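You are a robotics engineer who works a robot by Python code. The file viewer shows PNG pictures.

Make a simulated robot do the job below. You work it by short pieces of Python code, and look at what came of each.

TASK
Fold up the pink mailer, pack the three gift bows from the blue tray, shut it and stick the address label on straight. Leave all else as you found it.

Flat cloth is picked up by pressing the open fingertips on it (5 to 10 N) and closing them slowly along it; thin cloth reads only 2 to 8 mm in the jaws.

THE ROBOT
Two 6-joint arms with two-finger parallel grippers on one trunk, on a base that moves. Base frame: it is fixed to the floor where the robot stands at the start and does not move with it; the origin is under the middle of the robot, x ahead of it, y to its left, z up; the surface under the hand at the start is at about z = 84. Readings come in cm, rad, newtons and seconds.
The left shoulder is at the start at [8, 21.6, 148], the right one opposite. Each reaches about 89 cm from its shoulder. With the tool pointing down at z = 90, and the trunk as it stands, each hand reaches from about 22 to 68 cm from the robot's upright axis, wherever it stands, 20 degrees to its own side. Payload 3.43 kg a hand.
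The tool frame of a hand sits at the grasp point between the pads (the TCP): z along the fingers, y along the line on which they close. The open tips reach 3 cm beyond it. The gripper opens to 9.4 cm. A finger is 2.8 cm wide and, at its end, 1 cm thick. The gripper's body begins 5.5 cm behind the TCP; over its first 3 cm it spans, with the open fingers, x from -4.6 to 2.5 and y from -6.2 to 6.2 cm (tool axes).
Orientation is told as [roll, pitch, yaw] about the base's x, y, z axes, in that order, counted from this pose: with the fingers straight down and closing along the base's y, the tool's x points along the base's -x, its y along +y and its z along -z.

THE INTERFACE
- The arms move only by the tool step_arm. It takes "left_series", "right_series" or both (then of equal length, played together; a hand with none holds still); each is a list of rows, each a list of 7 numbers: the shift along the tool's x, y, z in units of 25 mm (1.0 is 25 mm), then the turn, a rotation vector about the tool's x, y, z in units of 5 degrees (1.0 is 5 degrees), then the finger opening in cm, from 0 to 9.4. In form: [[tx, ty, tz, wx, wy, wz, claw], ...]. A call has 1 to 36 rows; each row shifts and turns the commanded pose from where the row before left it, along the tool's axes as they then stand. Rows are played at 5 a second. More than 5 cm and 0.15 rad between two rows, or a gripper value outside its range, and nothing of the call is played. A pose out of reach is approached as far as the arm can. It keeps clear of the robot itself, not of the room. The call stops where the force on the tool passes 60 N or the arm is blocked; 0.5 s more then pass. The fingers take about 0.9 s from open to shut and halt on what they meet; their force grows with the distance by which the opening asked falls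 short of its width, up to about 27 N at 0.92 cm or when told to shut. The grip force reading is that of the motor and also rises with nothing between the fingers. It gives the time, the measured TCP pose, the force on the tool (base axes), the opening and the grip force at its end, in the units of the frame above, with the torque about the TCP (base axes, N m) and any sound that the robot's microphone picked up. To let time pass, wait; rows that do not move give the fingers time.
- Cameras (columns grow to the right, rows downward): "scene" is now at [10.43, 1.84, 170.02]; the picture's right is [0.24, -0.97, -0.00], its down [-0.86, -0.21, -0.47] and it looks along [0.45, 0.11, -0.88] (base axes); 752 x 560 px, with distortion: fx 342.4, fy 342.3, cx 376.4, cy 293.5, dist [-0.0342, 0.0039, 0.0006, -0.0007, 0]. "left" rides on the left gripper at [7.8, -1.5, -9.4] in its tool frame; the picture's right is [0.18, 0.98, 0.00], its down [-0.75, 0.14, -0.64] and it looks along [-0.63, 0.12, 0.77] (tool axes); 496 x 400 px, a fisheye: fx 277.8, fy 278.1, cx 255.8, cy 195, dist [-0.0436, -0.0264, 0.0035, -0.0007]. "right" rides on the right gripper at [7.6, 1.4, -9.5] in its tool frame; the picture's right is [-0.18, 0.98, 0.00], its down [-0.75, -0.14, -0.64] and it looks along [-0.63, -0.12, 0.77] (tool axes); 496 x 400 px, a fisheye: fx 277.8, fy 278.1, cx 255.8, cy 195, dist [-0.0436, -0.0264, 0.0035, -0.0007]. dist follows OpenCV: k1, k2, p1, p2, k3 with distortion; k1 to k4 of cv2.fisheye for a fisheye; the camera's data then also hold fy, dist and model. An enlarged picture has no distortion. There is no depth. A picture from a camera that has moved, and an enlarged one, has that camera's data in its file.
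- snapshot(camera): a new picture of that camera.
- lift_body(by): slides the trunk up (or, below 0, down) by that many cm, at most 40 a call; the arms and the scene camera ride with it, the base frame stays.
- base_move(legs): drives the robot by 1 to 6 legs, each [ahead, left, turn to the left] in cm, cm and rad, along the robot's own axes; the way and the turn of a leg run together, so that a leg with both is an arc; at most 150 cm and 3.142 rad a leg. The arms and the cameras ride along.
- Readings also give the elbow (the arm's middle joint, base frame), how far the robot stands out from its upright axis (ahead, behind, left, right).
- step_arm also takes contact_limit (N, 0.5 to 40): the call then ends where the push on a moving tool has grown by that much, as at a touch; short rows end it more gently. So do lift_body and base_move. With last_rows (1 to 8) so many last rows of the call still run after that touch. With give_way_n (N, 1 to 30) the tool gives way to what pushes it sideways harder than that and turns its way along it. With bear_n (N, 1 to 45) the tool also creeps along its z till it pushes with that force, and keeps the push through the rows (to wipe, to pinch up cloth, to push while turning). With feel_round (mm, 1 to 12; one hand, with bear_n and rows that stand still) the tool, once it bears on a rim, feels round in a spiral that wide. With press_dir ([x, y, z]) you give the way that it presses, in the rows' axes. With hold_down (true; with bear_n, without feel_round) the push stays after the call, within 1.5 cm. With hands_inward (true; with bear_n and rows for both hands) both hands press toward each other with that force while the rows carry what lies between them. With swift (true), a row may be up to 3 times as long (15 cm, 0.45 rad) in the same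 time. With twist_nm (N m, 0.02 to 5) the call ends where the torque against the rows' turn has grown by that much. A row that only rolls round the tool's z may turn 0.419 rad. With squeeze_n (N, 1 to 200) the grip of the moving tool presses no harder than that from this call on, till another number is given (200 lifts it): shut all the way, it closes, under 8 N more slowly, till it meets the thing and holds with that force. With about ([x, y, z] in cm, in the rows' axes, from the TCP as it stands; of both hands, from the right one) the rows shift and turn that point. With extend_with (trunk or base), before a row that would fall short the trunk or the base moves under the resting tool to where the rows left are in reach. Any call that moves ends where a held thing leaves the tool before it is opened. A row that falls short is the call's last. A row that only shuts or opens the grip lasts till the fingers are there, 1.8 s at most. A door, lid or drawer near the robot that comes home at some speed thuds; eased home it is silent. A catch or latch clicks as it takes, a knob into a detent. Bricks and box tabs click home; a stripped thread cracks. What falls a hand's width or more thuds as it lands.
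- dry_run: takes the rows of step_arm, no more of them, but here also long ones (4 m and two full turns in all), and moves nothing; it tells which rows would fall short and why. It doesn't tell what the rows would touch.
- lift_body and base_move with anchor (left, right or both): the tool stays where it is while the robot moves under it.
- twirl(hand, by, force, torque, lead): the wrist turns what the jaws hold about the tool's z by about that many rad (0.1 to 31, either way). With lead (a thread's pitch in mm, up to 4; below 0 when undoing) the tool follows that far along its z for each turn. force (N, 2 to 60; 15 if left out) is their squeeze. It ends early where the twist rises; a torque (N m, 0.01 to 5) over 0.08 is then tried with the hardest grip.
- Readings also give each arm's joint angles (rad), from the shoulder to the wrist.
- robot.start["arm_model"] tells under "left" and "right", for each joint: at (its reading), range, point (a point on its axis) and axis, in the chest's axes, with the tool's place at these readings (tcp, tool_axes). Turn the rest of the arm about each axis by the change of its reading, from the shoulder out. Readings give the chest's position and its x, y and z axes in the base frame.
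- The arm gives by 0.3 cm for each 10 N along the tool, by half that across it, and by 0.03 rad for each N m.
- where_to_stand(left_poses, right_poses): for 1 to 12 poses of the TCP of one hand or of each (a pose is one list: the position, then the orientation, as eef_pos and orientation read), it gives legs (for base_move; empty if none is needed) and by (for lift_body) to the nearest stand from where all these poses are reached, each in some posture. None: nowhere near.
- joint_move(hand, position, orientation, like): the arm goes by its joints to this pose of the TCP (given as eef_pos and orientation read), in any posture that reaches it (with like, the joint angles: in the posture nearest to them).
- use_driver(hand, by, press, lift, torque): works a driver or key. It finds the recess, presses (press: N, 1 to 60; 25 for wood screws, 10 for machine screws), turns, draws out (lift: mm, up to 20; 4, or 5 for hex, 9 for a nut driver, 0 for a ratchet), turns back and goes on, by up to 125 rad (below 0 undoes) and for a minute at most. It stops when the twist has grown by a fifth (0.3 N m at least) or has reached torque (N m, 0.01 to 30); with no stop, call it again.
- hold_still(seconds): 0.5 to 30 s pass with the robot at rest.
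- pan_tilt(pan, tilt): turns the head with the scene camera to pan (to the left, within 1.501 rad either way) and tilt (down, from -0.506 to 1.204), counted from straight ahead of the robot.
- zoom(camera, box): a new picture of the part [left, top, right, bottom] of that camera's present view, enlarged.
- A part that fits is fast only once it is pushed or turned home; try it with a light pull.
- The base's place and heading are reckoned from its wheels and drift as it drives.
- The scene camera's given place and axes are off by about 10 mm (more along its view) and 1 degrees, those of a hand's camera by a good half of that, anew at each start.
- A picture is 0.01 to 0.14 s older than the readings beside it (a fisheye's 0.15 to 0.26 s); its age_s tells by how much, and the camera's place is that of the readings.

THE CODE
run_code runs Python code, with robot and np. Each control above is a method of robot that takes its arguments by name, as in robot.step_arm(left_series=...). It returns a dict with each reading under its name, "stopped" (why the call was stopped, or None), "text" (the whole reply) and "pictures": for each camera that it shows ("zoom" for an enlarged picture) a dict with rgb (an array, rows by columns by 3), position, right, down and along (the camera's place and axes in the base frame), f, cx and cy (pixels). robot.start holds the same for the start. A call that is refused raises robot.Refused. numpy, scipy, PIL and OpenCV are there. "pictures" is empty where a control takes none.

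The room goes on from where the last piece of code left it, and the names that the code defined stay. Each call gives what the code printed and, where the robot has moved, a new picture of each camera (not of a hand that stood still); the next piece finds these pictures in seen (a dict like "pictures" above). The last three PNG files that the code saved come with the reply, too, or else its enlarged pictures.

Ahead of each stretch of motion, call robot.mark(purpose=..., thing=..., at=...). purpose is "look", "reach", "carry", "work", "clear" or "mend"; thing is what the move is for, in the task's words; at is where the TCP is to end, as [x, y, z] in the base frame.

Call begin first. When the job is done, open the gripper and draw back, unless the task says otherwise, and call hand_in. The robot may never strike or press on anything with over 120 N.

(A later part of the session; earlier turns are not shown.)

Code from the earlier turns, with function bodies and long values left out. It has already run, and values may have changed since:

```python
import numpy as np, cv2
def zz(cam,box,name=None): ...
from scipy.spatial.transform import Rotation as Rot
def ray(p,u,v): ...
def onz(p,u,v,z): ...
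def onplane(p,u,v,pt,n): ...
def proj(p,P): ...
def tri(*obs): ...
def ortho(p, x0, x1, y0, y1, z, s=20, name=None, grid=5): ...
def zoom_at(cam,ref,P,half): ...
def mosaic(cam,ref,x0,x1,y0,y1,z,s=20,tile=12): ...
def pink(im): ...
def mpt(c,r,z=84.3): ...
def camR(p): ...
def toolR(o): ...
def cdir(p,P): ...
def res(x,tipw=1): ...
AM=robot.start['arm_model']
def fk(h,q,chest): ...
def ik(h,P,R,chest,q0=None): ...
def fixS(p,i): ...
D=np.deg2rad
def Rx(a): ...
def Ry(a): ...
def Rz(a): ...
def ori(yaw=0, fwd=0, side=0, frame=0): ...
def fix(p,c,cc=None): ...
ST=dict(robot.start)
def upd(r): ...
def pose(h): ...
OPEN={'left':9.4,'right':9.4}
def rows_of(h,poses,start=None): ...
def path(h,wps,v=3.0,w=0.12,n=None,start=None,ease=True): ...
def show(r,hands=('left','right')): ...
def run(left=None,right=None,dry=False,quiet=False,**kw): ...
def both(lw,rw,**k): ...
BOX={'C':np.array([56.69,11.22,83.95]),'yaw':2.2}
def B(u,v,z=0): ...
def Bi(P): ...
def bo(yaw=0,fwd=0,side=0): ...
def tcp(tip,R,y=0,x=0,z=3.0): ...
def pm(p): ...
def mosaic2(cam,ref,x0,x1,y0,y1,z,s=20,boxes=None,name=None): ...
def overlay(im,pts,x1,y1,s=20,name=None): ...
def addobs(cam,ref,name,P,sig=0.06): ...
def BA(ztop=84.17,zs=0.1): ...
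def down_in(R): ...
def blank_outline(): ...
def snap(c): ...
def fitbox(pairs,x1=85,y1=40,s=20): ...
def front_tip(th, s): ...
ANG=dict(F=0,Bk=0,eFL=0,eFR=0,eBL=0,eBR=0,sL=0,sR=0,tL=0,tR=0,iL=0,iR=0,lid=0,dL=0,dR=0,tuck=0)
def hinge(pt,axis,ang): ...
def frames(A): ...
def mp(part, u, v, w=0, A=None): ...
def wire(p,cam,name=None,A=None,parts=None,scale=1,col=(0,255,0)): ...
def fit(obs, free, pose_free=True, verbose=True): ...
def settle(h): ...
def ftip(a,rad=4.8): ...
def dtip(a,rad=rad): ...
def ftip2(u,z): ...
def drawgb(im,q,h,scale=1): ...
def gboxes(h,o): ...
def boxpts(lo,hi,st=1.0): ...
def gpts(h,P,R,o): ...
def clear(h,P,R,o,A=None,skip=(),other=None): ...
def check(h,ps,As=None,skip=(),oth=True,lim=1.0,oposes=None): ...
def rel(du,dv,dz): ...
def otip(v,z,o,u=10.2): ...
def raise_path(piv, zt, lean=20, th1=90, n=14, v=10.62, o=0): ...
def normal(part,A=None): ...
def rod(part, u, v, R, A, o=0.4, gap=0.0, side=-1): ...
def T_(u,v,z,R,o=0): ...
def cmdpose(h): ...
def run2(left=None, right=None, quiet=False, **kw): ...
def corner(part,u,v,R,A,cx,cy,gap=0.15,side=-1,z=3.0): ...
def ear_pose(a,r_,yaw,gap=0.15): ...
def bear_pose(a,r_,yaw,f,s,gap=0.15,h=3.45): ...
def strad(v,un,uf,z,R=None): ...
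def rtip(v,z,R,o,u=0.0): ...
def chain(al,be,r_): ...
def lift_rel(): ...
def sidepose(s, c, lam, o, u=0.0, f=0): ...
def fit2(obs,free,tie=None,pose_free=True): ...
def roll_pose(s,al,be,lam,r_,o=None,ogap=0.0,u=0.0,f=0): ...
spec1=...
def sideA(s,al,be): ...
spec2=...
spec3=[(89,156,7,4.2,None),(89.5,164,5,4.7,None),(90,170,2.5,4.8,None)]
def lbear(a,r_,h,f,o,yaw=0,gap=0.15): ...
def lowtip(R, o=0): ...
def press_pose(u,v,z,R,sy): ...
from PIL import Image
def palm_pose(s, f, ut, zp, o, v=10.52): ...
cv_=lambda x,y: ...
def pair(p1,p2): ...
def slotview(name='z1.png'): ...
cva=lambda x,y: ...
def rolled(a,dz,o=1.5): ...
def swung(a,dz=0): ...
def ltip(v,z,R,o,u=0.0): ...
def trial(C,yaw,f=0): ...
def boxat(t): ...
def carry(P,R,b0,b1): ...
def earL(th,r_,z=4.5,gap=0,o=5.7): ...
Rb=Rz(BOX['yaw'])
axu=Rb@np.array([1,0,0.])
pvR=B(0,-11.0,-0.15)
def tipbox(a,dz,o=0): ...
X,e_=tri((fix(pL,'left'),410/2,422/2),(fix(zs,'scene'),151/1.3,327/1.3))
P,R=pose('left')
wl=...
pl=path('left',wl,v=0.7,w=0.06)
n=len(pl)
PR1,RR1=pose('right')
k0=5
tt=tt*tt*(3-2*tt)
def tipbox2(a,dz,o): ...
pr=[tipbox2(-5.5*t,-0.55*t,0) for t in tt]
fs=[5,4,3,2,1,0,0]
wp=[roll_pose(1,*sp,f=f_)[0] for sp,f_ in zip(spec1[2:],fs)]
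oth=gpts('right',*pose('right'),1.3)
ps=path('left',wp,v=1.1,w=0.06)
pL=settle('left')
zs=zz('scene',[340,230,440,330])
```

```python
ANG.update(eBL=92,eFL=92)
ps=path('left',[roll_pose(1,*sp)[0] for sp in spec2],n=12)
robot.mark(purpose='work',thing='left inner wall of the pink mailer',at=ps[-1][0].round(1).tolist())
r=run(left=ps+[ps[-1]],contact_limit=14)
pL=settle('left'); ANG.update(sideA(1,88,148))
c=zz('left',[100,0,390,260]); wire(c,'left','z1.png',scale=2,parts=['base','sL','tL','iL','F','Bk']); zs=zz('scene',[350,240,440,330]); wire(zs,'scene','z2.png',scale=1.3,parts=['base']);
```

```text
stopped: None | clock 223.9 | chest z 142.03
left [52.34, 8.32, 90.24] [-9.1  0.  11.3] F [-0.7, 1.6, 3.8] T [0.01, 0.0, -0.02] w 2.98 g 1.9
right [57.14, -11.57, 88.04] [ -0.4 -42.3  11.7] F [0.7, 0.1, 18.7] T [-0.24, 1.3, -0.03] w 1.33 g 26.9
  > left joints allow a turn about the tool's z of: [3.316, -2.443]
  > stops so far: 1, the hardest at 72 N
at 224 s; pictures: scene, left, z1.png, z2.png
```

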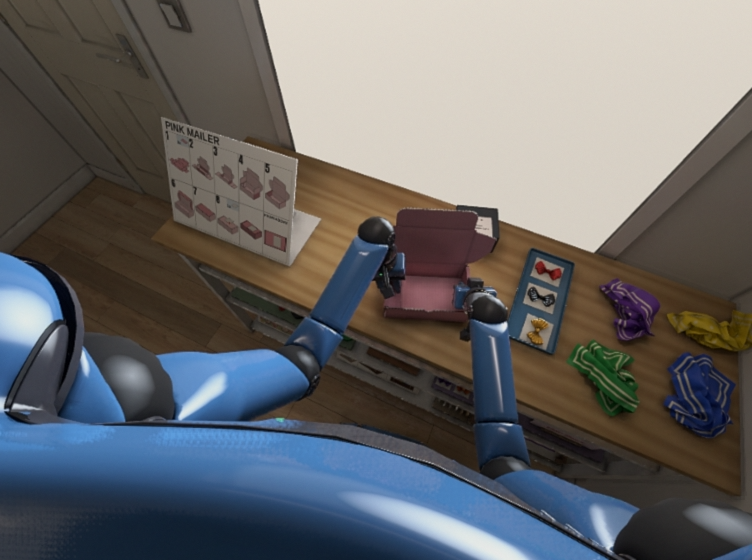

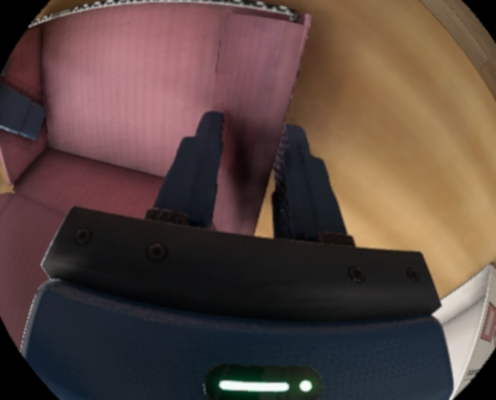

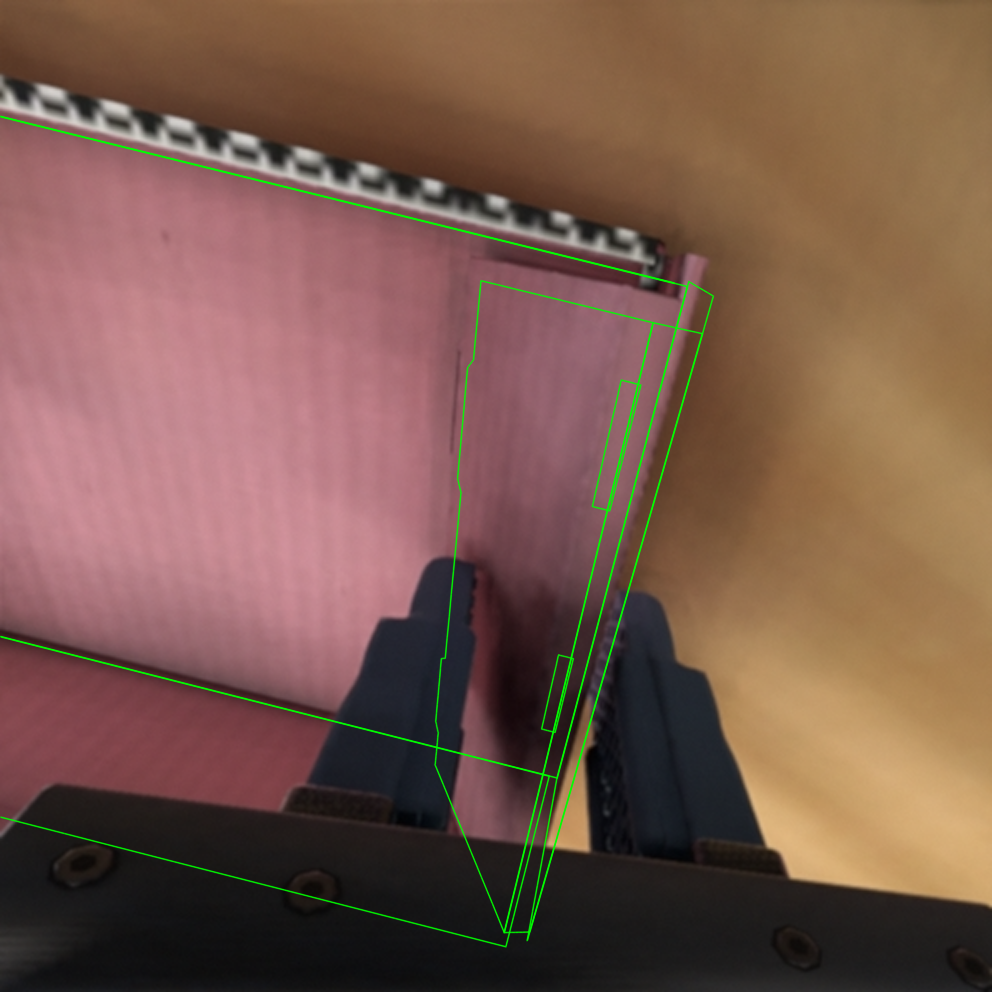

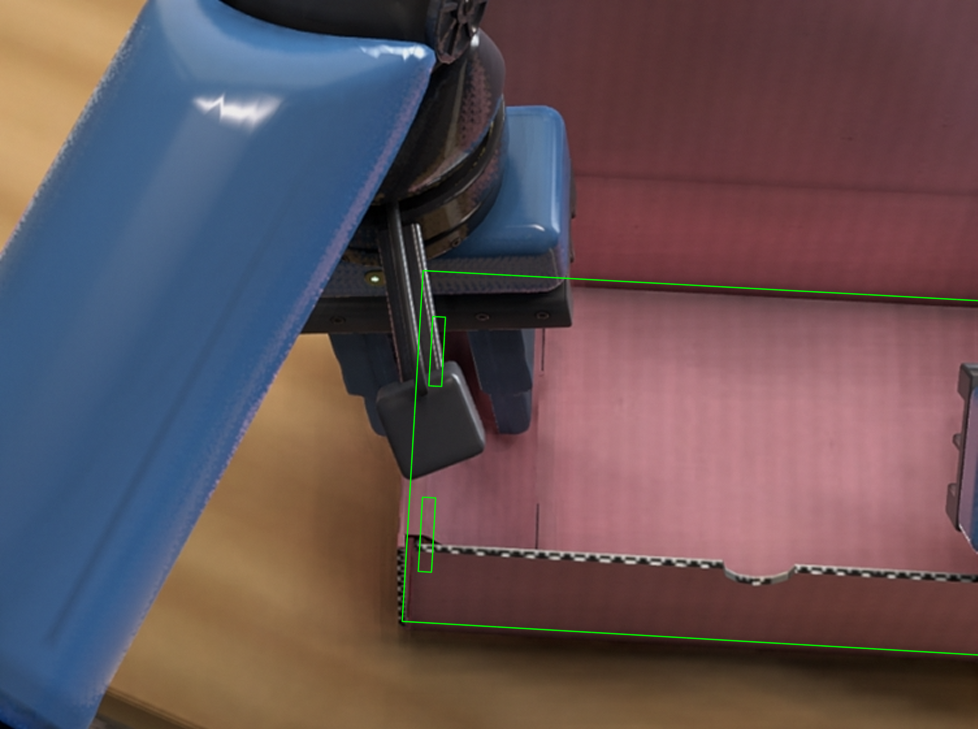

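```python
BOX['C']=BOX['C']+Rb@np.array([-0.28,-0.06,0])
wp=[roll_pose(1,*sp)[0] for sp in spec3]+[(B(0.2,10.52,4.25),bo(0,3,0),1.5),palm_pose(1,45,3.5,7.15,1.5)]
print([round(w[2],2) for w in wp])
ps=path('left',wp[:4],n=8); o0=OPEN['left']; OPEN['left']=1.5
ps+=path('left',wp[4:],w=0.1,start=ps[-1][:2]); OPEN['left']=o0
ANG.update(sideA(1,90,180))
check('left',ps[8:],skip=('sL','iL','tL','eFL','eBL'),lim=0.6)
robot.mark(purpose='work',thing='left inner wall of the pink mailer',at=ps[-1][0].round(1).tolist())
r=run(left=ps+[ps[-1]],contact_limit=22)
pL=settle('left'); P,R=pose('left'); print('palm',Bi(P+R@[2.5,0,-5.45]).round(2))
c=zz('left',[210,230,330,320],'z1.png'); zs=zz('scene',[350,240,440,330]); wire(zs,'scene','z2.png',scale=1.3,parts=['base']);
```

```text
[np.float64(2.75), np.float64(2.35), np.float64(1.89), 1.5, 1.5]
checked 10
stopped: stopped in row 19 (left hand): the held thing left the tool; the commanded pose is now the measured one | clock 228.9 | chest z 142.08
left [53.55, 9.17, 88.92] [ -0.3 -44.5  11.1] F [0.7, -2.0, 0.3] T [-0.03, -0.03, 0.02] w 1.55 g 1.6
right [57.22, -11.53, 88.13] [  0.1 -41.9  10.8] F [-0.4, 1.2, 2.8] T [0.02, 0.31, 0.0] w 1.33 g 27.2
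  > left joints allow a turn about the tool's z of: [3.665, -2.094]
  > stops so far: 1, the hardest at 72 N
  > stopped in row 19 (left hand): the held thing left the tool; the commanded pose is now the measured one
palm [-4.19 10.62  7.03]
at 229 s; pictures: scene, left, z1.png, z2.png
```

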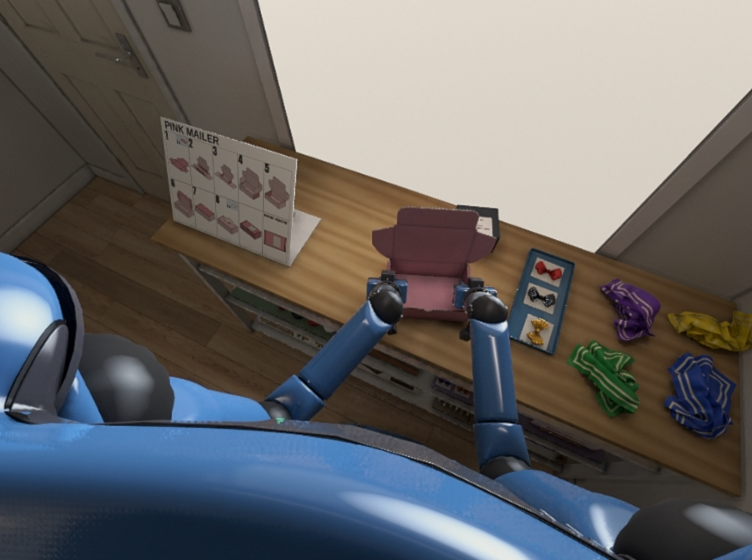

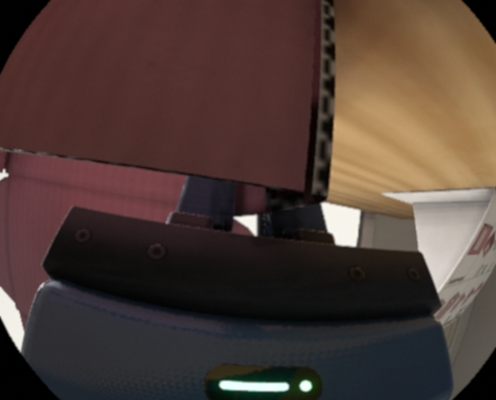

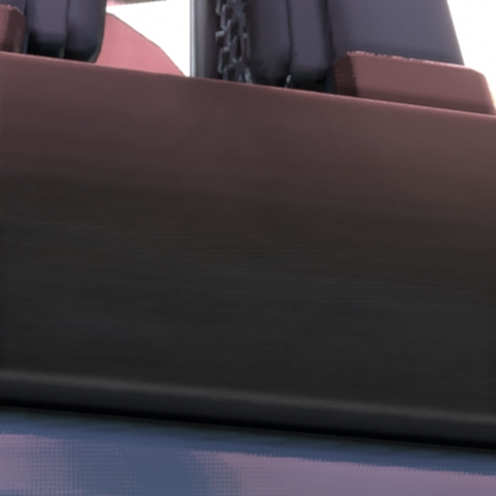

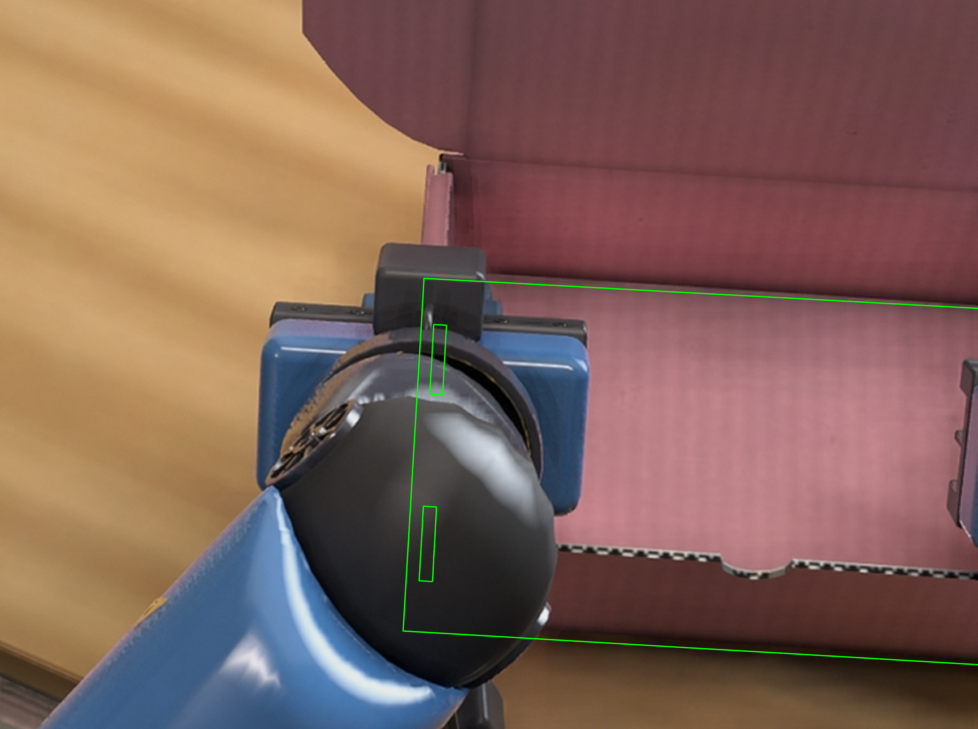

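```python
c0=zz('left',[250,165,340,235])
P0,R0_=pose('left')
ps=[(P0,R0_,1.05)]*2+[(P0-np.array([0,0,min(2.5,0.25*i)]),R0_,1.05) for i in range(1,14)]
robot.mark(purpose='work',thing='left inner wall of the pink mailer',at=(P0-[0,0,0.8]).round(1).tolist())
r=run(left=ps); print(r.get('left_mean force'))
pL=settle('left'); P,R=pose('left'); print('palm',Bi(P+R@[2.5,0,-5.45]).round(2))
c=zz('left',[250,195,340,265]); Image.fromarray(np.clip(np.concatenate([c0['rgb'],c['rgb']],1)*1.5,0,255).astype(np.uint8)).save('z1.png')
```

```text
stopped: None | clock 232.4 | chest z 142.1
left [53.57, 8.96, 88.06] [ -0.7 -43.1  10.9] F [-0.8, 9.3, 38.4] T [-0.11, 1.4, -0.16] w 1.38 g 9.7
right [57.15, -11.72, 87.84] [ -0.5 -41.8  10.5] F [2.3, -2.4, 0.4] T [-0.01, 0.1, -0.18] w 1.33 g 27.1
  > left joints allow a turn about the tool's z of: [3.84, -2.094]
  > heard: click, click
  > stops so far: 1, the hardest at 72 N
[-2.76, 8.63, 38.14]
palm [-4.16 10.45  6.22]
at 232 s; pictures: scene, left, z1.png
```

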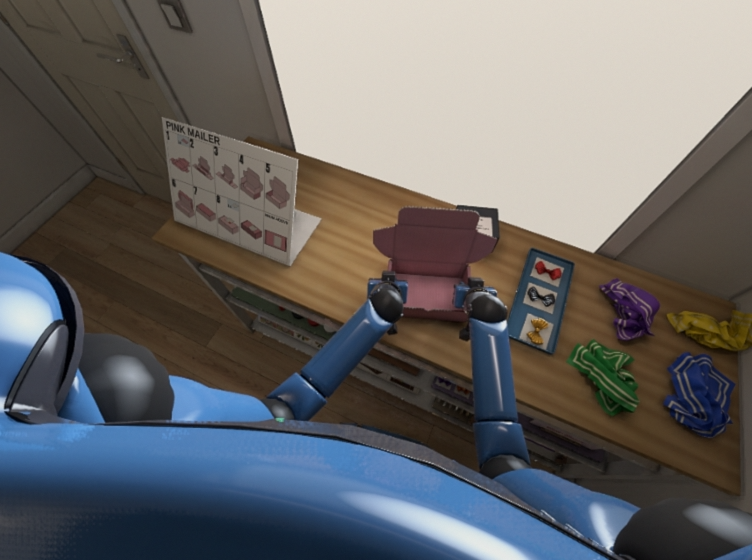

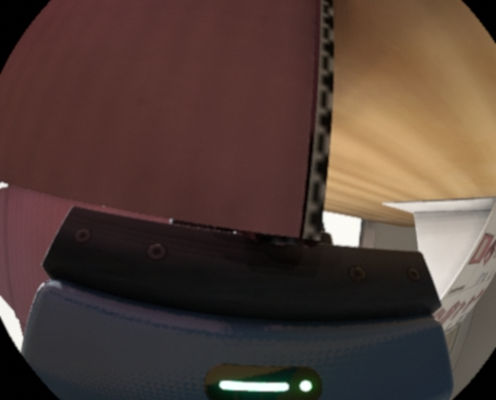

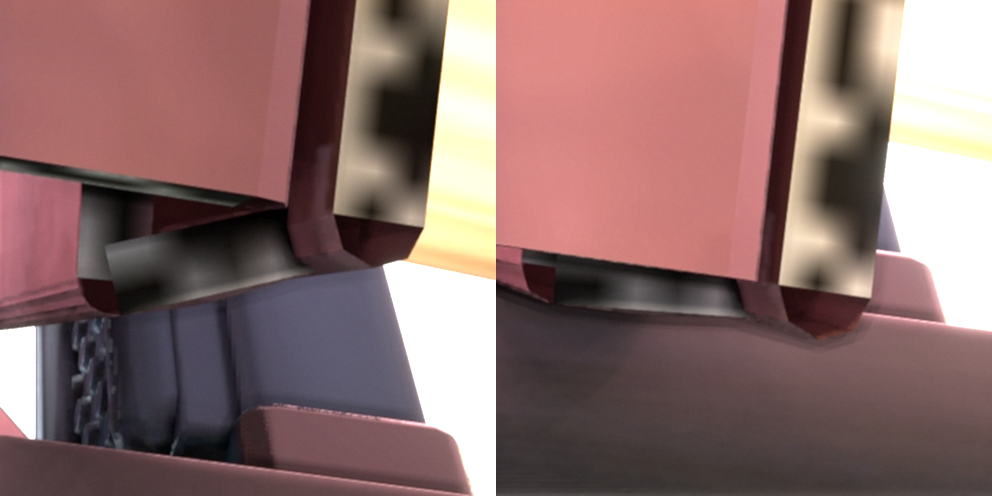

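```python
zt=zz('scene',[490,240,590,360],'z1.png')
zt2=zz('scene',[515,305,565,355],'z2.png')
zt3=zz('scene',[518,252,574,318],'z3.png')
```

```text
at 232 s; pictures: z1.png, z2.png, z3.png
```

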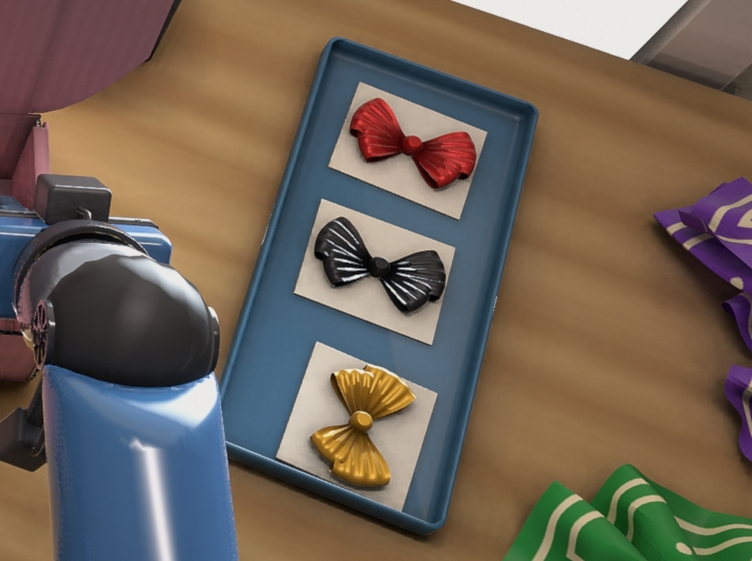

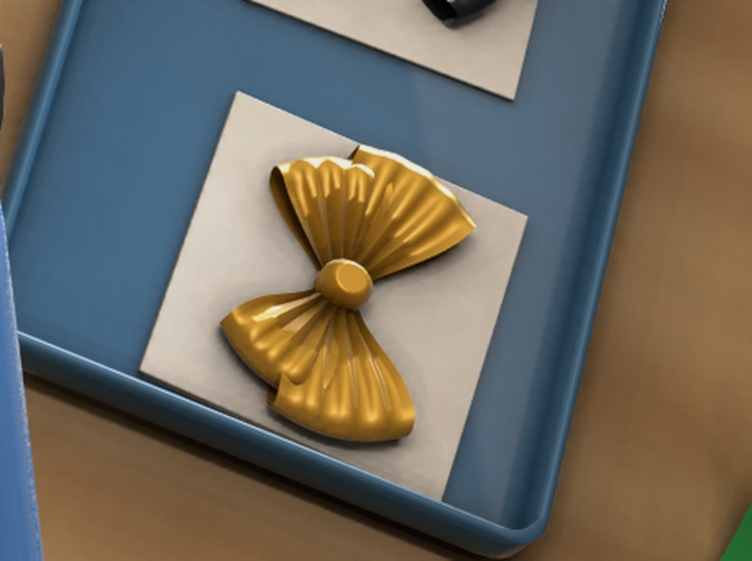

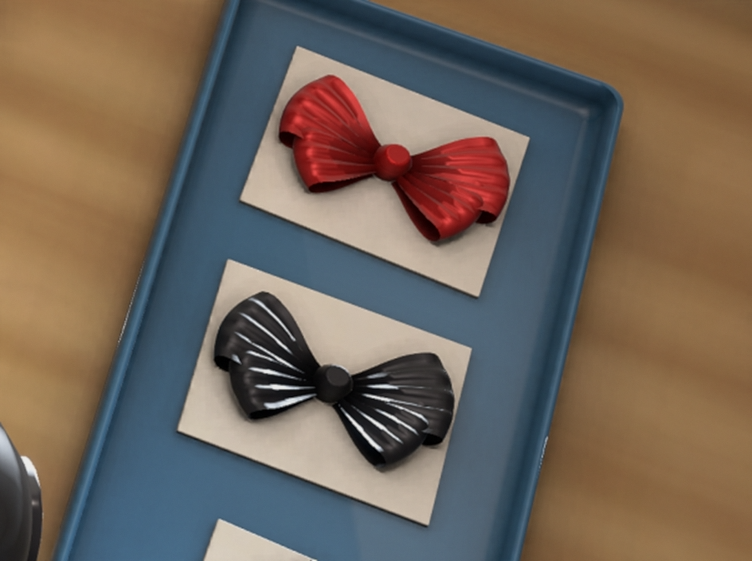

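```python
q2=fix(zt2,'scene'); q3=fix(zt3,'scene'); q1=fix(zt,'scene')
for nm,q,px in [('gold card',q2,[(238,92),(527,216),(441,499),(141,370)]),('black card',q3,[(228,260),(471,349),(428,524),(178,430)]),('red card',q3,[(297,46),(529,138),(478,295),(241,200)])]:
    P_=np.array([onz(q,*p,84.45) for p in px]); print(nm,P_[:,:2].round(1).tolist(),'centre',P_.mean(0).round(2),np.linalg.norm(P_-np.roll(P_,-1,0),axis=1).round(1))
for nm,q,px in [('gold',q2,(347,275)),('black',q3,(336,378)),('red',q3,(396,156))]:
    print(nm,[onz(q,*px,z).round(2).tolist() for z in (85.5,86,86.5)])
for nm,q,px in [('gold',q2,[(272,172),(358,146),(475,227),(412,432),(270,403),(221,322)]),('black',q3,[(265,293),(215,355),(250,417),(383,467),(447,435),(437,353)]),('red',q3,[(332,76),(280,135),(310,190),(438,240),(503,215),(495,138)])]:
    P_=np.array([onz(q,*p,85.3) for p in px]); print(nm,P_[:,:2].round(1).tolist())
print('tray',[onz(q1,*p,86).round(1).tolist() for p in [(333,37),(540,105),(440,535),(222,440)]])
```

```text
gold card [[56.4, -29.0], [54.9, -35.7], [47.3, -34.0], [48.7, -27.2]] centre [ 51.8  -31.5   84.45] [6.9 7.8 6.9 7.9]
black card [[66.1, -28.7], [64.7, -36.5], [58.0, -35.3], [59.3, -27.5]] centre [ 62.   -32.01  84.45] [8.  6.9 7.9 6.9]
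red card [[75.3, -30.5], [73.5, -38.2], [66.8, -36.7], [68.5, -29.0]] centre [ 71.05 -33.6   84.45] [8.  6.9 7.9 6.9]
gold [[51.74, -31.31, 85.5], [51.49, -31.12, 86.0], [51.24, -30.93, 86.5]]
black [[61.84, -31.91, 85.5], [61.52, -31.72, 86.0], [61.21, -31.52, 86.5]]
red [[70.86, -33.49, 85.5], [70.49, -33.28, 86.0], [70.12, -33.08, 86.5]]
gold [[54.0, -29.6], [55.2, -31.5], [53.8, -34.2], [48.3, -33.0], [48.2, -29.8], [49.9, -28.6]]
black [[64.6, -29.6], [61.8, -28.2], [59.8, -29.4], [59.1, -33.6], [60.8, -35.5], [63.7, -35.1]]
red [[73.7, -31.4], [70.9, -29.8], [68.9, -30.9], [68.0, -35.0], [69.6, -37.1], [72.6, -36.7]]
tray [[77.1, -28.1, 86.0], [75.2, -40.6, 86.0], [45.7, -35.4, 86.0], [48.2, -23.8, 86.0]]
at 232 s; pictures: none, as the robot has not moved
```

```python
zs=zz('scene',[360,195,510,335],'z1.png')
def flap_pose(s,th,lid=None,a=9.1,d=3.4,gam=28,o=0,back=0):
    n='dL' if s>0 else 'dR'; A={**ANG,n:th}
    if lid is not None: A['lid']=lid
    T=frames(A)[n][:3,:3]; Rb=Rz(BOX['yaw']); ah=Rb@T@np.array([1,0,0.]); dh=Rb@T@np.array([0,s,0.])
    z=-(np.cos(D(gam))*ah+np.sin(D(gam))*dh); x=np.cos(D(gam))*dh-np.sin(D(gam))*ah; R=np.stack([x,np.cross(z,x),z],1)
    return (mp(n,13+a,s*(9.7+d),0,A)-z*(3+back),R,o)
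wire(zs,'scene','z2.png',scale=1.3);
```

```text
at 232 s; pictures: z1.png, z2.png
```

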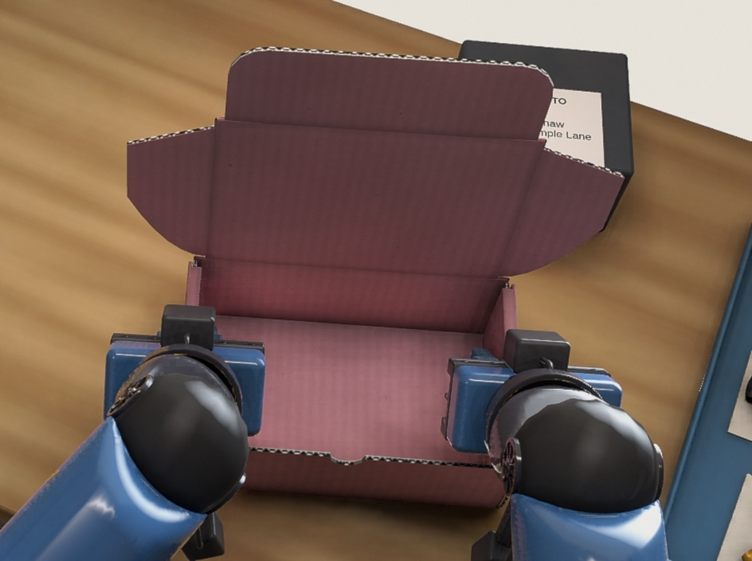

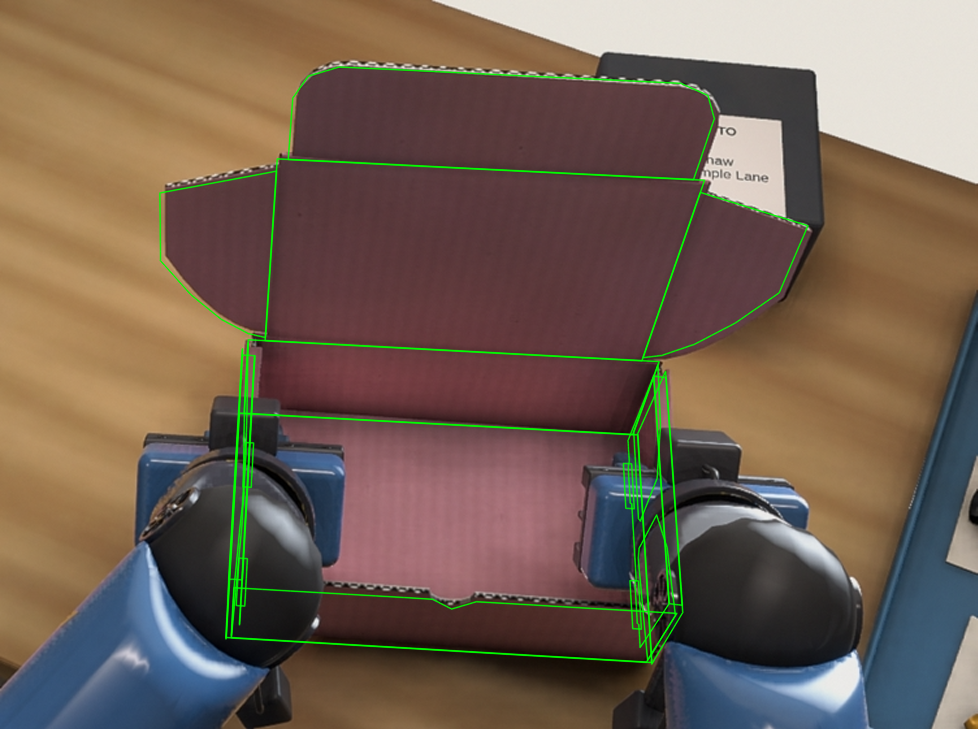

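```python
BOX['C']=BOX['C']+Rb@np.array([0.1,-0.1,0]); ANG.update(F=89,sL=90,tL=90,iL=90,tR=90,iR=90)
cl=(P0-np.array([0,0,2.5]),R0_); settle('right'); cr=(np.array([57.22,-11.53,88.13]),pose('right')[1])
def run3(left=None,right=None,sl=None,sr=None,dry=False,quiet=False,**kw):
    a={}; n=max(len(x) for x in(left,right) if x is not None)
    for h,ps,st in(('left',left,sl),('right',right,sr)):
        if ps is not None:
            ps=list(ps)+[ps[-1]]*(n-len(ps)); a[h+'_series']=rows_of(h,ps,start=st)
    if dry: print(robot.dry_run(**a)['text']); return
    r=upd(robot.step_arm(**a,**kw))
    for h,ps in(('left',left),('right',right)):
        if ps is not None: OPEN[h]=float(ps[-1][2])
    if not quiet: show(r)
    return r
PLu=P0-np.array([0,0,0.55]); zl_=R0_[:,2]
wl=[(PLu-zl_*3.5+[0,0,1.5],R0_,2.8),T_(-1.5,12.0,9.5,bo(-15,32,-4),3),T_(1.5,18.5,17.5,bo(-60,8,-20),3),flap_pose(1,0,o=3,back=4.2)]
OPEN['left']=2.8; pl=[(PLu-[0,0,0.6],R0_,2.8),(PLu,R0_,2.8),(PLu+[0,0,0.15],R0_,2.8)]+path('left',wl,v=2.6,w=0.11,start=(PLu+[0,0,0.15],R0_)); OPEN['left']=1.05
BOWS={'gold':(np.array([51.8,-31.45]),-13.0),'black':(np.array([62.0,-32.0]),79.5),'red':(np.array([71.05,-33.6]),77.0)}
def bow_pose(k,z,o): c,y=BOWS[k]; R=ori(y); return (tcp([*c,z],R),R,o)
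PRu,RRu=cr
wr=[(PRu-RRu[:,2]*3.5+[0,0,1.8],RRu,2.8),T_(-1.5,-13.0,9.3,bo(-3,30,0),3.4),(tcp([52,-26,92.5],ori(-8,8)),ori(-8,8),4.4),bow_pose('gold',88.3,4.6)]
OPEN['right']=2.8; pr=[(PRu,RRu,2.8)]*2+[(PRu+[0,0,0.2],RRu,2.8)]+path('right',wr,v=2.6,w=0.11,start=(PRu+[0,0,0.2],RRu),n=len(pl)-3); OPEN['right']=0
print(len(pl),len(pr))
check('left',pl[3:],lim=0.7,oposes=pr[3:]); check('right',pr[3:],lim=0.7,oposes=pl[3:])
print([x for x in clear('left',*pl[-1]) if x[2]=='card'][:1])
run3(left=pl,right=pr,sl=(PLu-[0,0,0.6],R0_),sr=cr,dry=True)
```

```text
25 25
checked 22
0 [(0.52, 'body', 'sR'), (0.53, 'body', 'iR'), (0.53, 'body', 'tR')]
1 [(0.68, 'fin-', 'sR'), (0.68, 'fin-', 'tR')]
2 [(0.66, 'fin-', 'sR'), (0.66, 'fin-', 'tR'), (0.69, 'tip-', 'sR')]
checked 22
[(7.05, 'cam', 'card')]
every row is in reach
at 232 s; pictures: scene
```

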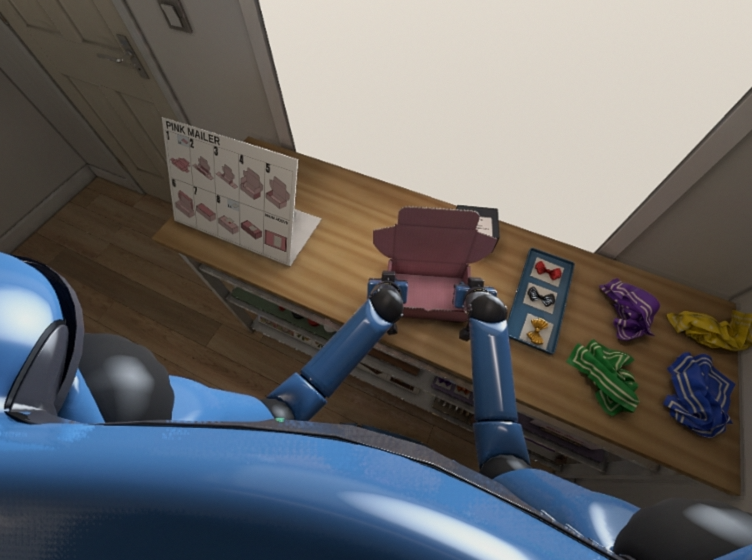

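```python
robot.mark(purpose='reach',thing='gold gift bow',at=pr[-1][0].round(1).tolist())
r=run3(left=pl,right=pr,sl=cl,sr=cr)
pR=settle('right'); pL=settle('left'); print(pose('right')[0]-pr[-1][0],pose('left')[0]-pl[-1][0])
zs=zz('scene',[360,195,510,335]); wire(zs,'scene','z2.png',scale=1.3)
zb=zz('right',[140,40,370,250],'z1.png'); wire(pL,'left','z3.png',scale=2);
```

```text
stopped: None | clock 237.8 | chest z 142.01
left [54.39, 17.5, 104.93] [ -5.9 -23.9 -58.4] F [-1.1, 0.6, 0.2] T [0.0, -0.03, 0.0] w 3.0 g 0.0
right [51.75, -28.6, 94.03] [ 0.7 -4.9 -9.6] F [-0.7, -0.2, -0.1] T [0.0, 0.0, 0.04] w 4.42 g 0.1
  > left hand out of reach, approached as far as the arm can: row 21 (row 21: joint 5 at its end (1 is at the shoulder); short by 0.7 cm and 0.052 rad)
  > left joints allow a turn about the tool's z of: [2.094, -3.84]
  > right joints allow a turn about the tool's z of: [2.967, -2.967]
  > stops so far: 1, the hardest at 72 N
[-0.095  3.101  2.956] [-5.60472376  1.20080425 -0.7683641 ]
at 238 s; pictures: scene, right, left, z2.png, z1.png, z3.png
```

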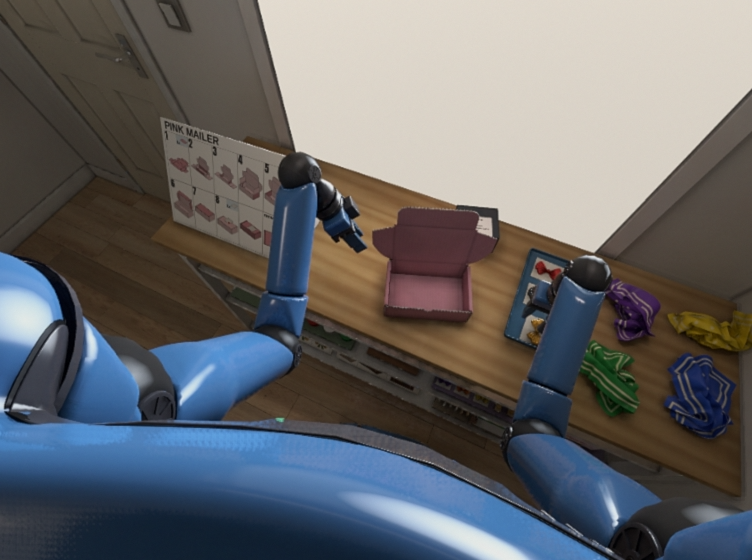

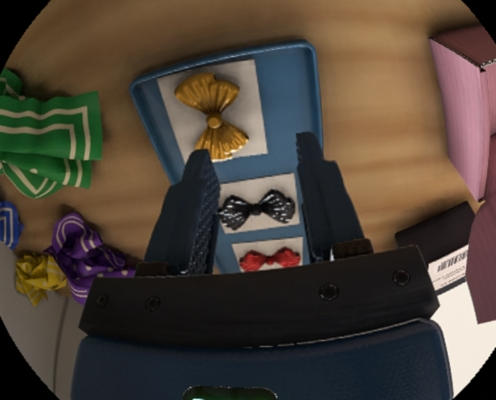

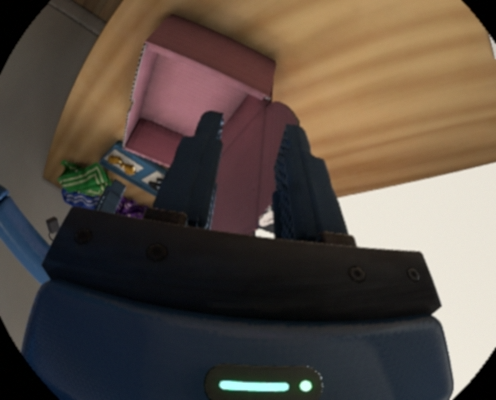

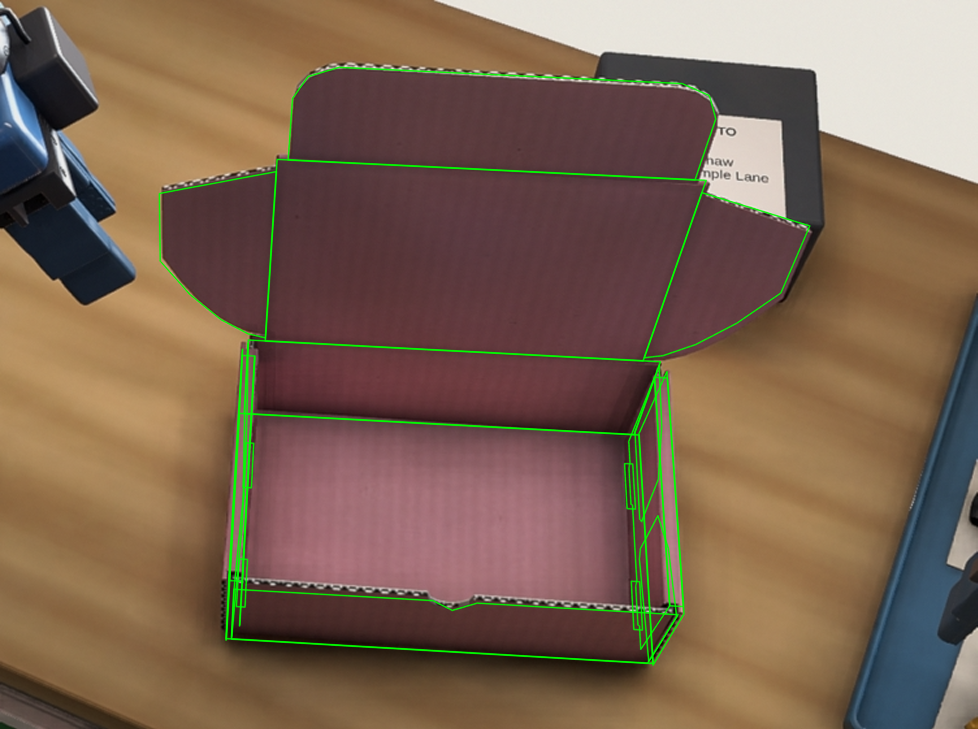

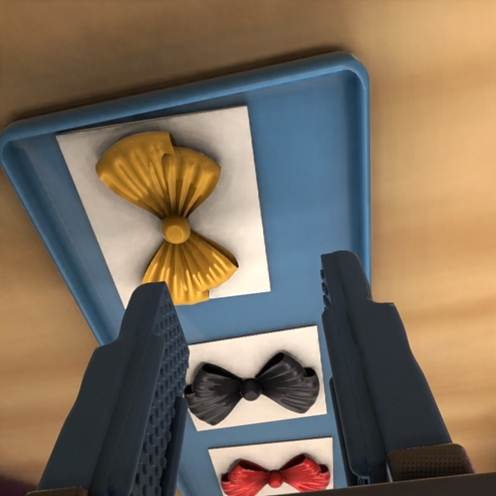

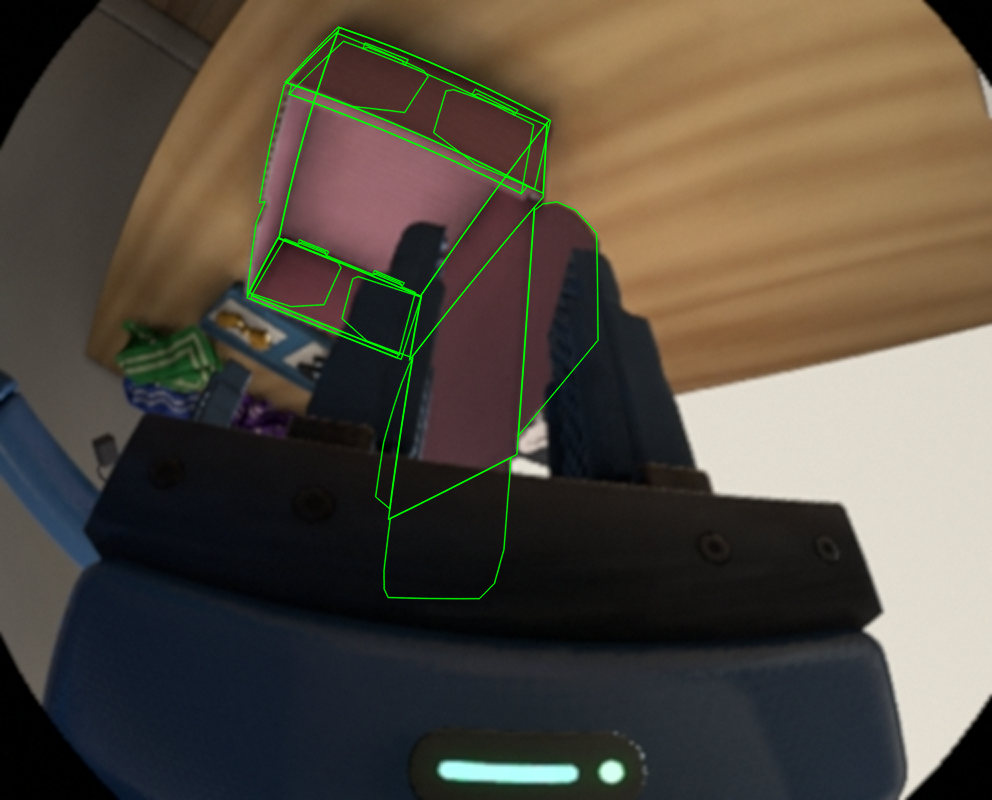

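```python
print(AM['left']['range'],ST['left_joint angles'],ST['right_joint angles'],ST['trunk travel left (down, up)'])
def tuck_pose(tau,r_=4.6,v=0,o=0,back=0,lid=None,flip=1):
    A={**ANG,'tuck':tau}
    if lid is not None: A['lid']=lid
    T=frames(A)['tuck'][:3,:3]; Rb=Rz(BOX['yaw']); z=-Rb@T@np.array([1,0,0.]); x=flip*Rb@T@np.array([0,1,0.]); R=np.stack([x,np.cross(z,x),z],1)
    return (mp('tuck',25.98+r_,v,0,A)-z*(3+back),R,o)
for cz in (142,146,150.5):
    ch=np.array([-0.4,-0.1,cz]); out=[]
    for h,s in(('left',1),('right',-1)):
        for th,lid,bk in((0,0,4),(0,0,0),(45,0,0),(93,0,0),(93,25,0),(90,48,0)):
            P,R,_=flap_pose(s,th,lid,back=bk); q,e=ik(h,P,R,ch,ST[h+'_joint angles']); out.append((h[0],th,lid,round(float(q[5]),2),round(float(q[3]),2),round(float(e),1)))
    print(cz,out)
    out=[]
    for tau,bk in((0,4),(0,0),(40,0),(80,0),(115,0),(60,4)):
        P,R,_=tuck_pose(tau,3.6,-3,back=bk,flip=-1); q,e=ik('right',P,R,ch,ST['right_joint angles']); out.append((tau,q.round(2).tolist(),round(float(e),1)))
    print(out)
    print('bows',[(k,round(float(ik('right',*bow_pose(k,84.5,3)[:2],ch,ST['right_joint angles'])[1]),1)) for k in BOWS])
q=fix(zb,'right')
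for nm,o1,o2 in [('gold knot',(176,234),(fix(zt2,'scene'),347,275)),('black knot',(250,392),(fix(zt3,'scene'),336,378)),('red knot',(276,482),(fix(zt3,'scene'),396,156)),('gold c',(271,291),(fix(zt2,'scene'),238,92)),('gold c2',(247,106),(fix(zt2,'scene'),141,370)),('black c',(318,326),(fix(zt3,'scene'),178,430)),('black c',(327,413),(fix(zt3,'scene'),228,260)),('red c',(332,438),(fix(zt3,'scene'),241,200))]:
    X,e_=tri((q,*o1),o2); print(nm,X.round(2),e_)
```

```text
[[-1.8675, 1.8675], [-1.15192, 2.16421], [0.0, 0.0], [0.03491, 2.56563], [-2.86234, 2.86234], [-2.00713, 2.00713], [-3.00197, 3.00197]] [0.094, 0.337, 0.0, 1.819, 0.468, -2.014, -0.901] [0.164, 0.215, 0.0, 1.696, 0.012, -1.826, 0.009] [-75.2, 8.8]
142 [('l', 0, 0, -2.0, 1.45, 0.0), ('l', 0, 0, -1.91, 1.39, 0.0), ('l', 45, 0, -1.76, 1.79, 0.0), ('l', 93, 0, -1.79, 1.78, 0.0), ('l', 93, 25, -1.34, 1.96, 0.0), ('l', 90, 48, -0.95, 1.8, 0.0), ('r', 0, 0, -1.91, 0.8, 0.0), ('r', 0, 0, -1.83, 0.77, 0.0), ('r', 45, 0, -1.78, 1.48, 0.0), ('r', 93, 0, -1.7, 1.7, 0.0), ('r', 93, 25, -1.14, 1.97, 0.0), ('r', 90, 48, -0.39, 1.85, 0.0)]
[(0, [-0.32, 1.04, 0.0, 0.85, 0.02, -2.01, -1.45], 1.9), (0, [-0.32, 0.93, 0.0, 0.97, 0.02, -2.01, -1.44], 0.5), (40, [-0.37, 0.38, 0.0, 1.84, -0.09, -1.64, -1.44], 0.0), (80, [-0.42, -0.05, 0.0, 1.9, -0.38, -0.61, -1.19], 0.0), (115, [-0.42, 0.0, 0.0, 1.33, -2.76, -0.6, 1.18], 0.0), (60, [-0.42, 0.08, 0.0, 2.12, -0.18, -1.28, -1.39], 0.0)]
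bows [('gold', 0.0), ('black', 0.0), ('red', 3.5)]
146 [('l', 0, 0, -1.91, 1.37, 0.0), ('l', 0, 0, -1.81, 1.3, 0.0), ('l', 45, 0, -1.65, 1.72, 0.0), ('l', 93, 0, -1.67, 1.71, 0.0), ('l', 93, 25, -1.23, 1.86, 0.0), ('l', 90, 48, -0.9, 1.66, 0.0), ('r', 0, 0, -1.79, 0.65, 0.0), ('r', 0, 0, -1.69, 0.58, 0.0), ('r', 45, 0, -1.68, 1.39, 0.0), ('r', 93, 0, -1.59, 1.62, 0.0), ('r', 93, 25, -1.02, 1.86, 0.0), ('r', 90, 48, -0.26, 1.71, 0.0)]
[(0, [-0.32, 0.94, 0.0, 0.96, 0.02, -2.01, -1.45], 0.1), (0, [-0.32, 0.89, 0.0, 0.93, 0.01, -1.93, -1.45], 0.0), (40, [-0.37, 0.33, 0.0, 1.78, -0.09, -1.53, -1.42], 0.0), (80, [-0.42, -0.06, 0.0, 1.79, -0.46, -0.5, -1.09], 0.0), (115, [-0.42, 0.06, 0.0, 1.13, -2.82, -0.74, 1.26], 0.0), (60, [-0.42, 0.03, 0.0, 2.04, -0.19, -1.15, -1.36], 0.0)]
bows [('gold', 0.0), ('black', 0.0), ('red', 5.0)]
150.5 [('l', 0, 0, -1.8, 1.26, 0.0), ('l', 0, 0, -1.69, 1.17, 0.0), ('l', 45, 0, -1.52, 1.61, 0.0), ('l', 93, 0, -1.54, 1.6, 0.0), ('l', 93, 25, -1.11, 1.72, 0.0), ('l', 90, 48, -0.85, 1.48, 0.0), ('r', 0, 0, -1.52, 0.22, 0.0), ('r', 0, 0, -1.45, 0.22, 0.5), ('r', 45, 0, -1.56, 1.28, 0.0), ('r', 93, 0, -1.46, 1.52, 0.0), ('r', 93, 25, -0.88, 1.73, 0.0), ('r', 90, 48, -0.12, 1.53, 0.0)]
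[(0, [-0.32, 0.91, 0.0, 0.88, 0.01, -1.9, -1.45], 0.0), (0, [-0.32, 0.88, 0.0, 0.81, 0.01, -1.8, -1.45], 0.0), (40, [-0.37, 0.28, 0.0, 1.69, -0.09, -1.4, -1.41], 0.0), (80, [-0.42, -0.06, 0.0, 1.64, -0.62, -0.38, -0.92], 0.0), (115, [-0.43, 0.16, 0.0, 0.83, -2.86, -0.93, 1.33], 0.1), (60, [-0.42, -0.01, 0.0, 1.93, -0.21, -1.01, -1.33], 0.0)]
bows [('gold', 0.0), ('black', 1.1), ('red', 7.1)]
gold knot [ 50.86 -30.62  87.27] [0.02, 0.02]
black knot [ 62.14 -32.    84.96] [0.12, 0.12]
red knot [ 71.06 -33.45  85.19] [0.15, 0.15]
gold c [ 55.81 -28.6   85.41] [0.05, 0.05]
gold c2 [ 48.42 -27.    85.07] [0.06, 0.06]
black c [ 58.81 -27.22  85.12] [0.08, 0.08]
black c [ 65.83 -28.49  84.71] [0.11, 0.11]
red c [ 68.27 -28.77  84.74] [0.1, 0.1]
at 238 s; pictures: none, as the robot has not moved
```

```python
zb=zz('right',[140,45,290,185],'z1.png'); zb2=zz('right',[205,165,315,280],'z2.png')
q=fix(zb,'right'); print(q['position'].round(1))
ortho(fix(pR,'right'),45,80,-42,-22,84.5,s=28,name='z3.png');
```

```text
[ 43.6 -25.5 102.7]
at 238 s; pictures: z1.png, z2.png, z3.png
```

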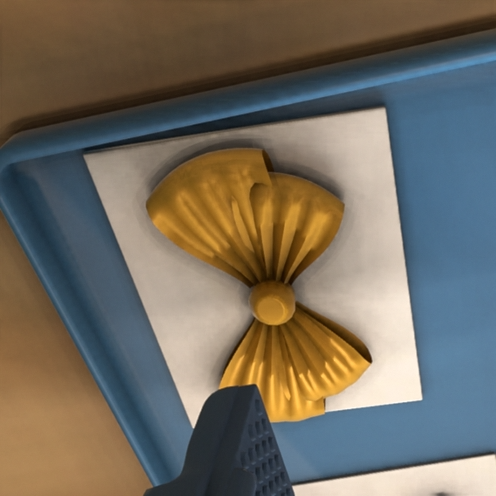

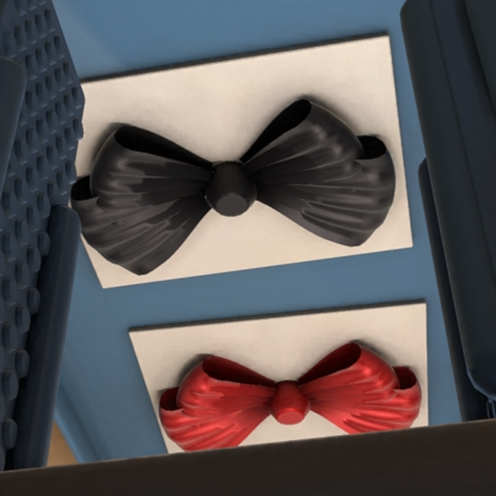

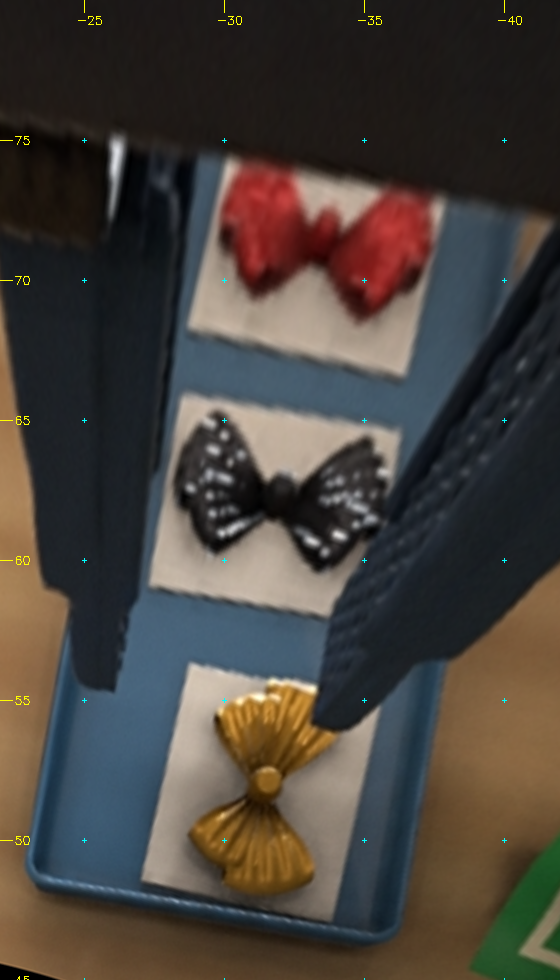

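```python
BOWS={'gold':(np.array([51.72,-31.3]),-12.3),'black':(np.array([61.88,-31.85]),80.5),'red':(np.array([70.82,-33.38]),77.3)}
ps=path('right',[bow_pose('gold',88.0,4.6),bow_pose('gold',85.2,4.6)],v=1.2)+[bow_pose('gold',z,4.6) for z in np.arange(85.05,84.2,-0.12)]
robot.mark(purpose='reach',thing='gold gift bow',at=bow_pose('gold',84.6,0)[0].round(1).tolist())
r=run(right=ps,contact_limit=2.5)
pR=settle('right'); print(pose('right')[0], pose('right')[0]-bow_pose('gold',84.5,0)[0])
zb=zz('right',[140,50,350,240],'z1.png')
```

```text
stopped: stopped in row 15 (right hand): the force on the tool changed by as much as was asked; the commanded pose now lies on the row's line, as far along as the tool got | clock 242.7 | chest z 142.0
left [54.4, 17.5, 104.91] [ -5.9 -23.9 -58.4] F [0.3, -0.1, -0.5] T [-0.02, 0.0, 0.02] w 3.0 g 0.0
right [51.72, -31.42, 87.58] [  0.1  -0.1 -12.2] F [-0.1, -0.2, 0.9] T [-0.06, 0.03, 0.04] w 4.62 g 0.9
  > right joints allow a turn about the tool's z of: [2.967, -2.967]
  > stops so far: 1, the hardest at 72 N
  > stopped in row 15 (right hand): the force on the tool changed by as much as was asked; the commanded pose now lies on the row's line, as far along as the tool got
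[ 51.656 -31.497  87.739] [-0.064 -0.197  0.239]
at 243 s; pictures: scene, right, z1.png
```

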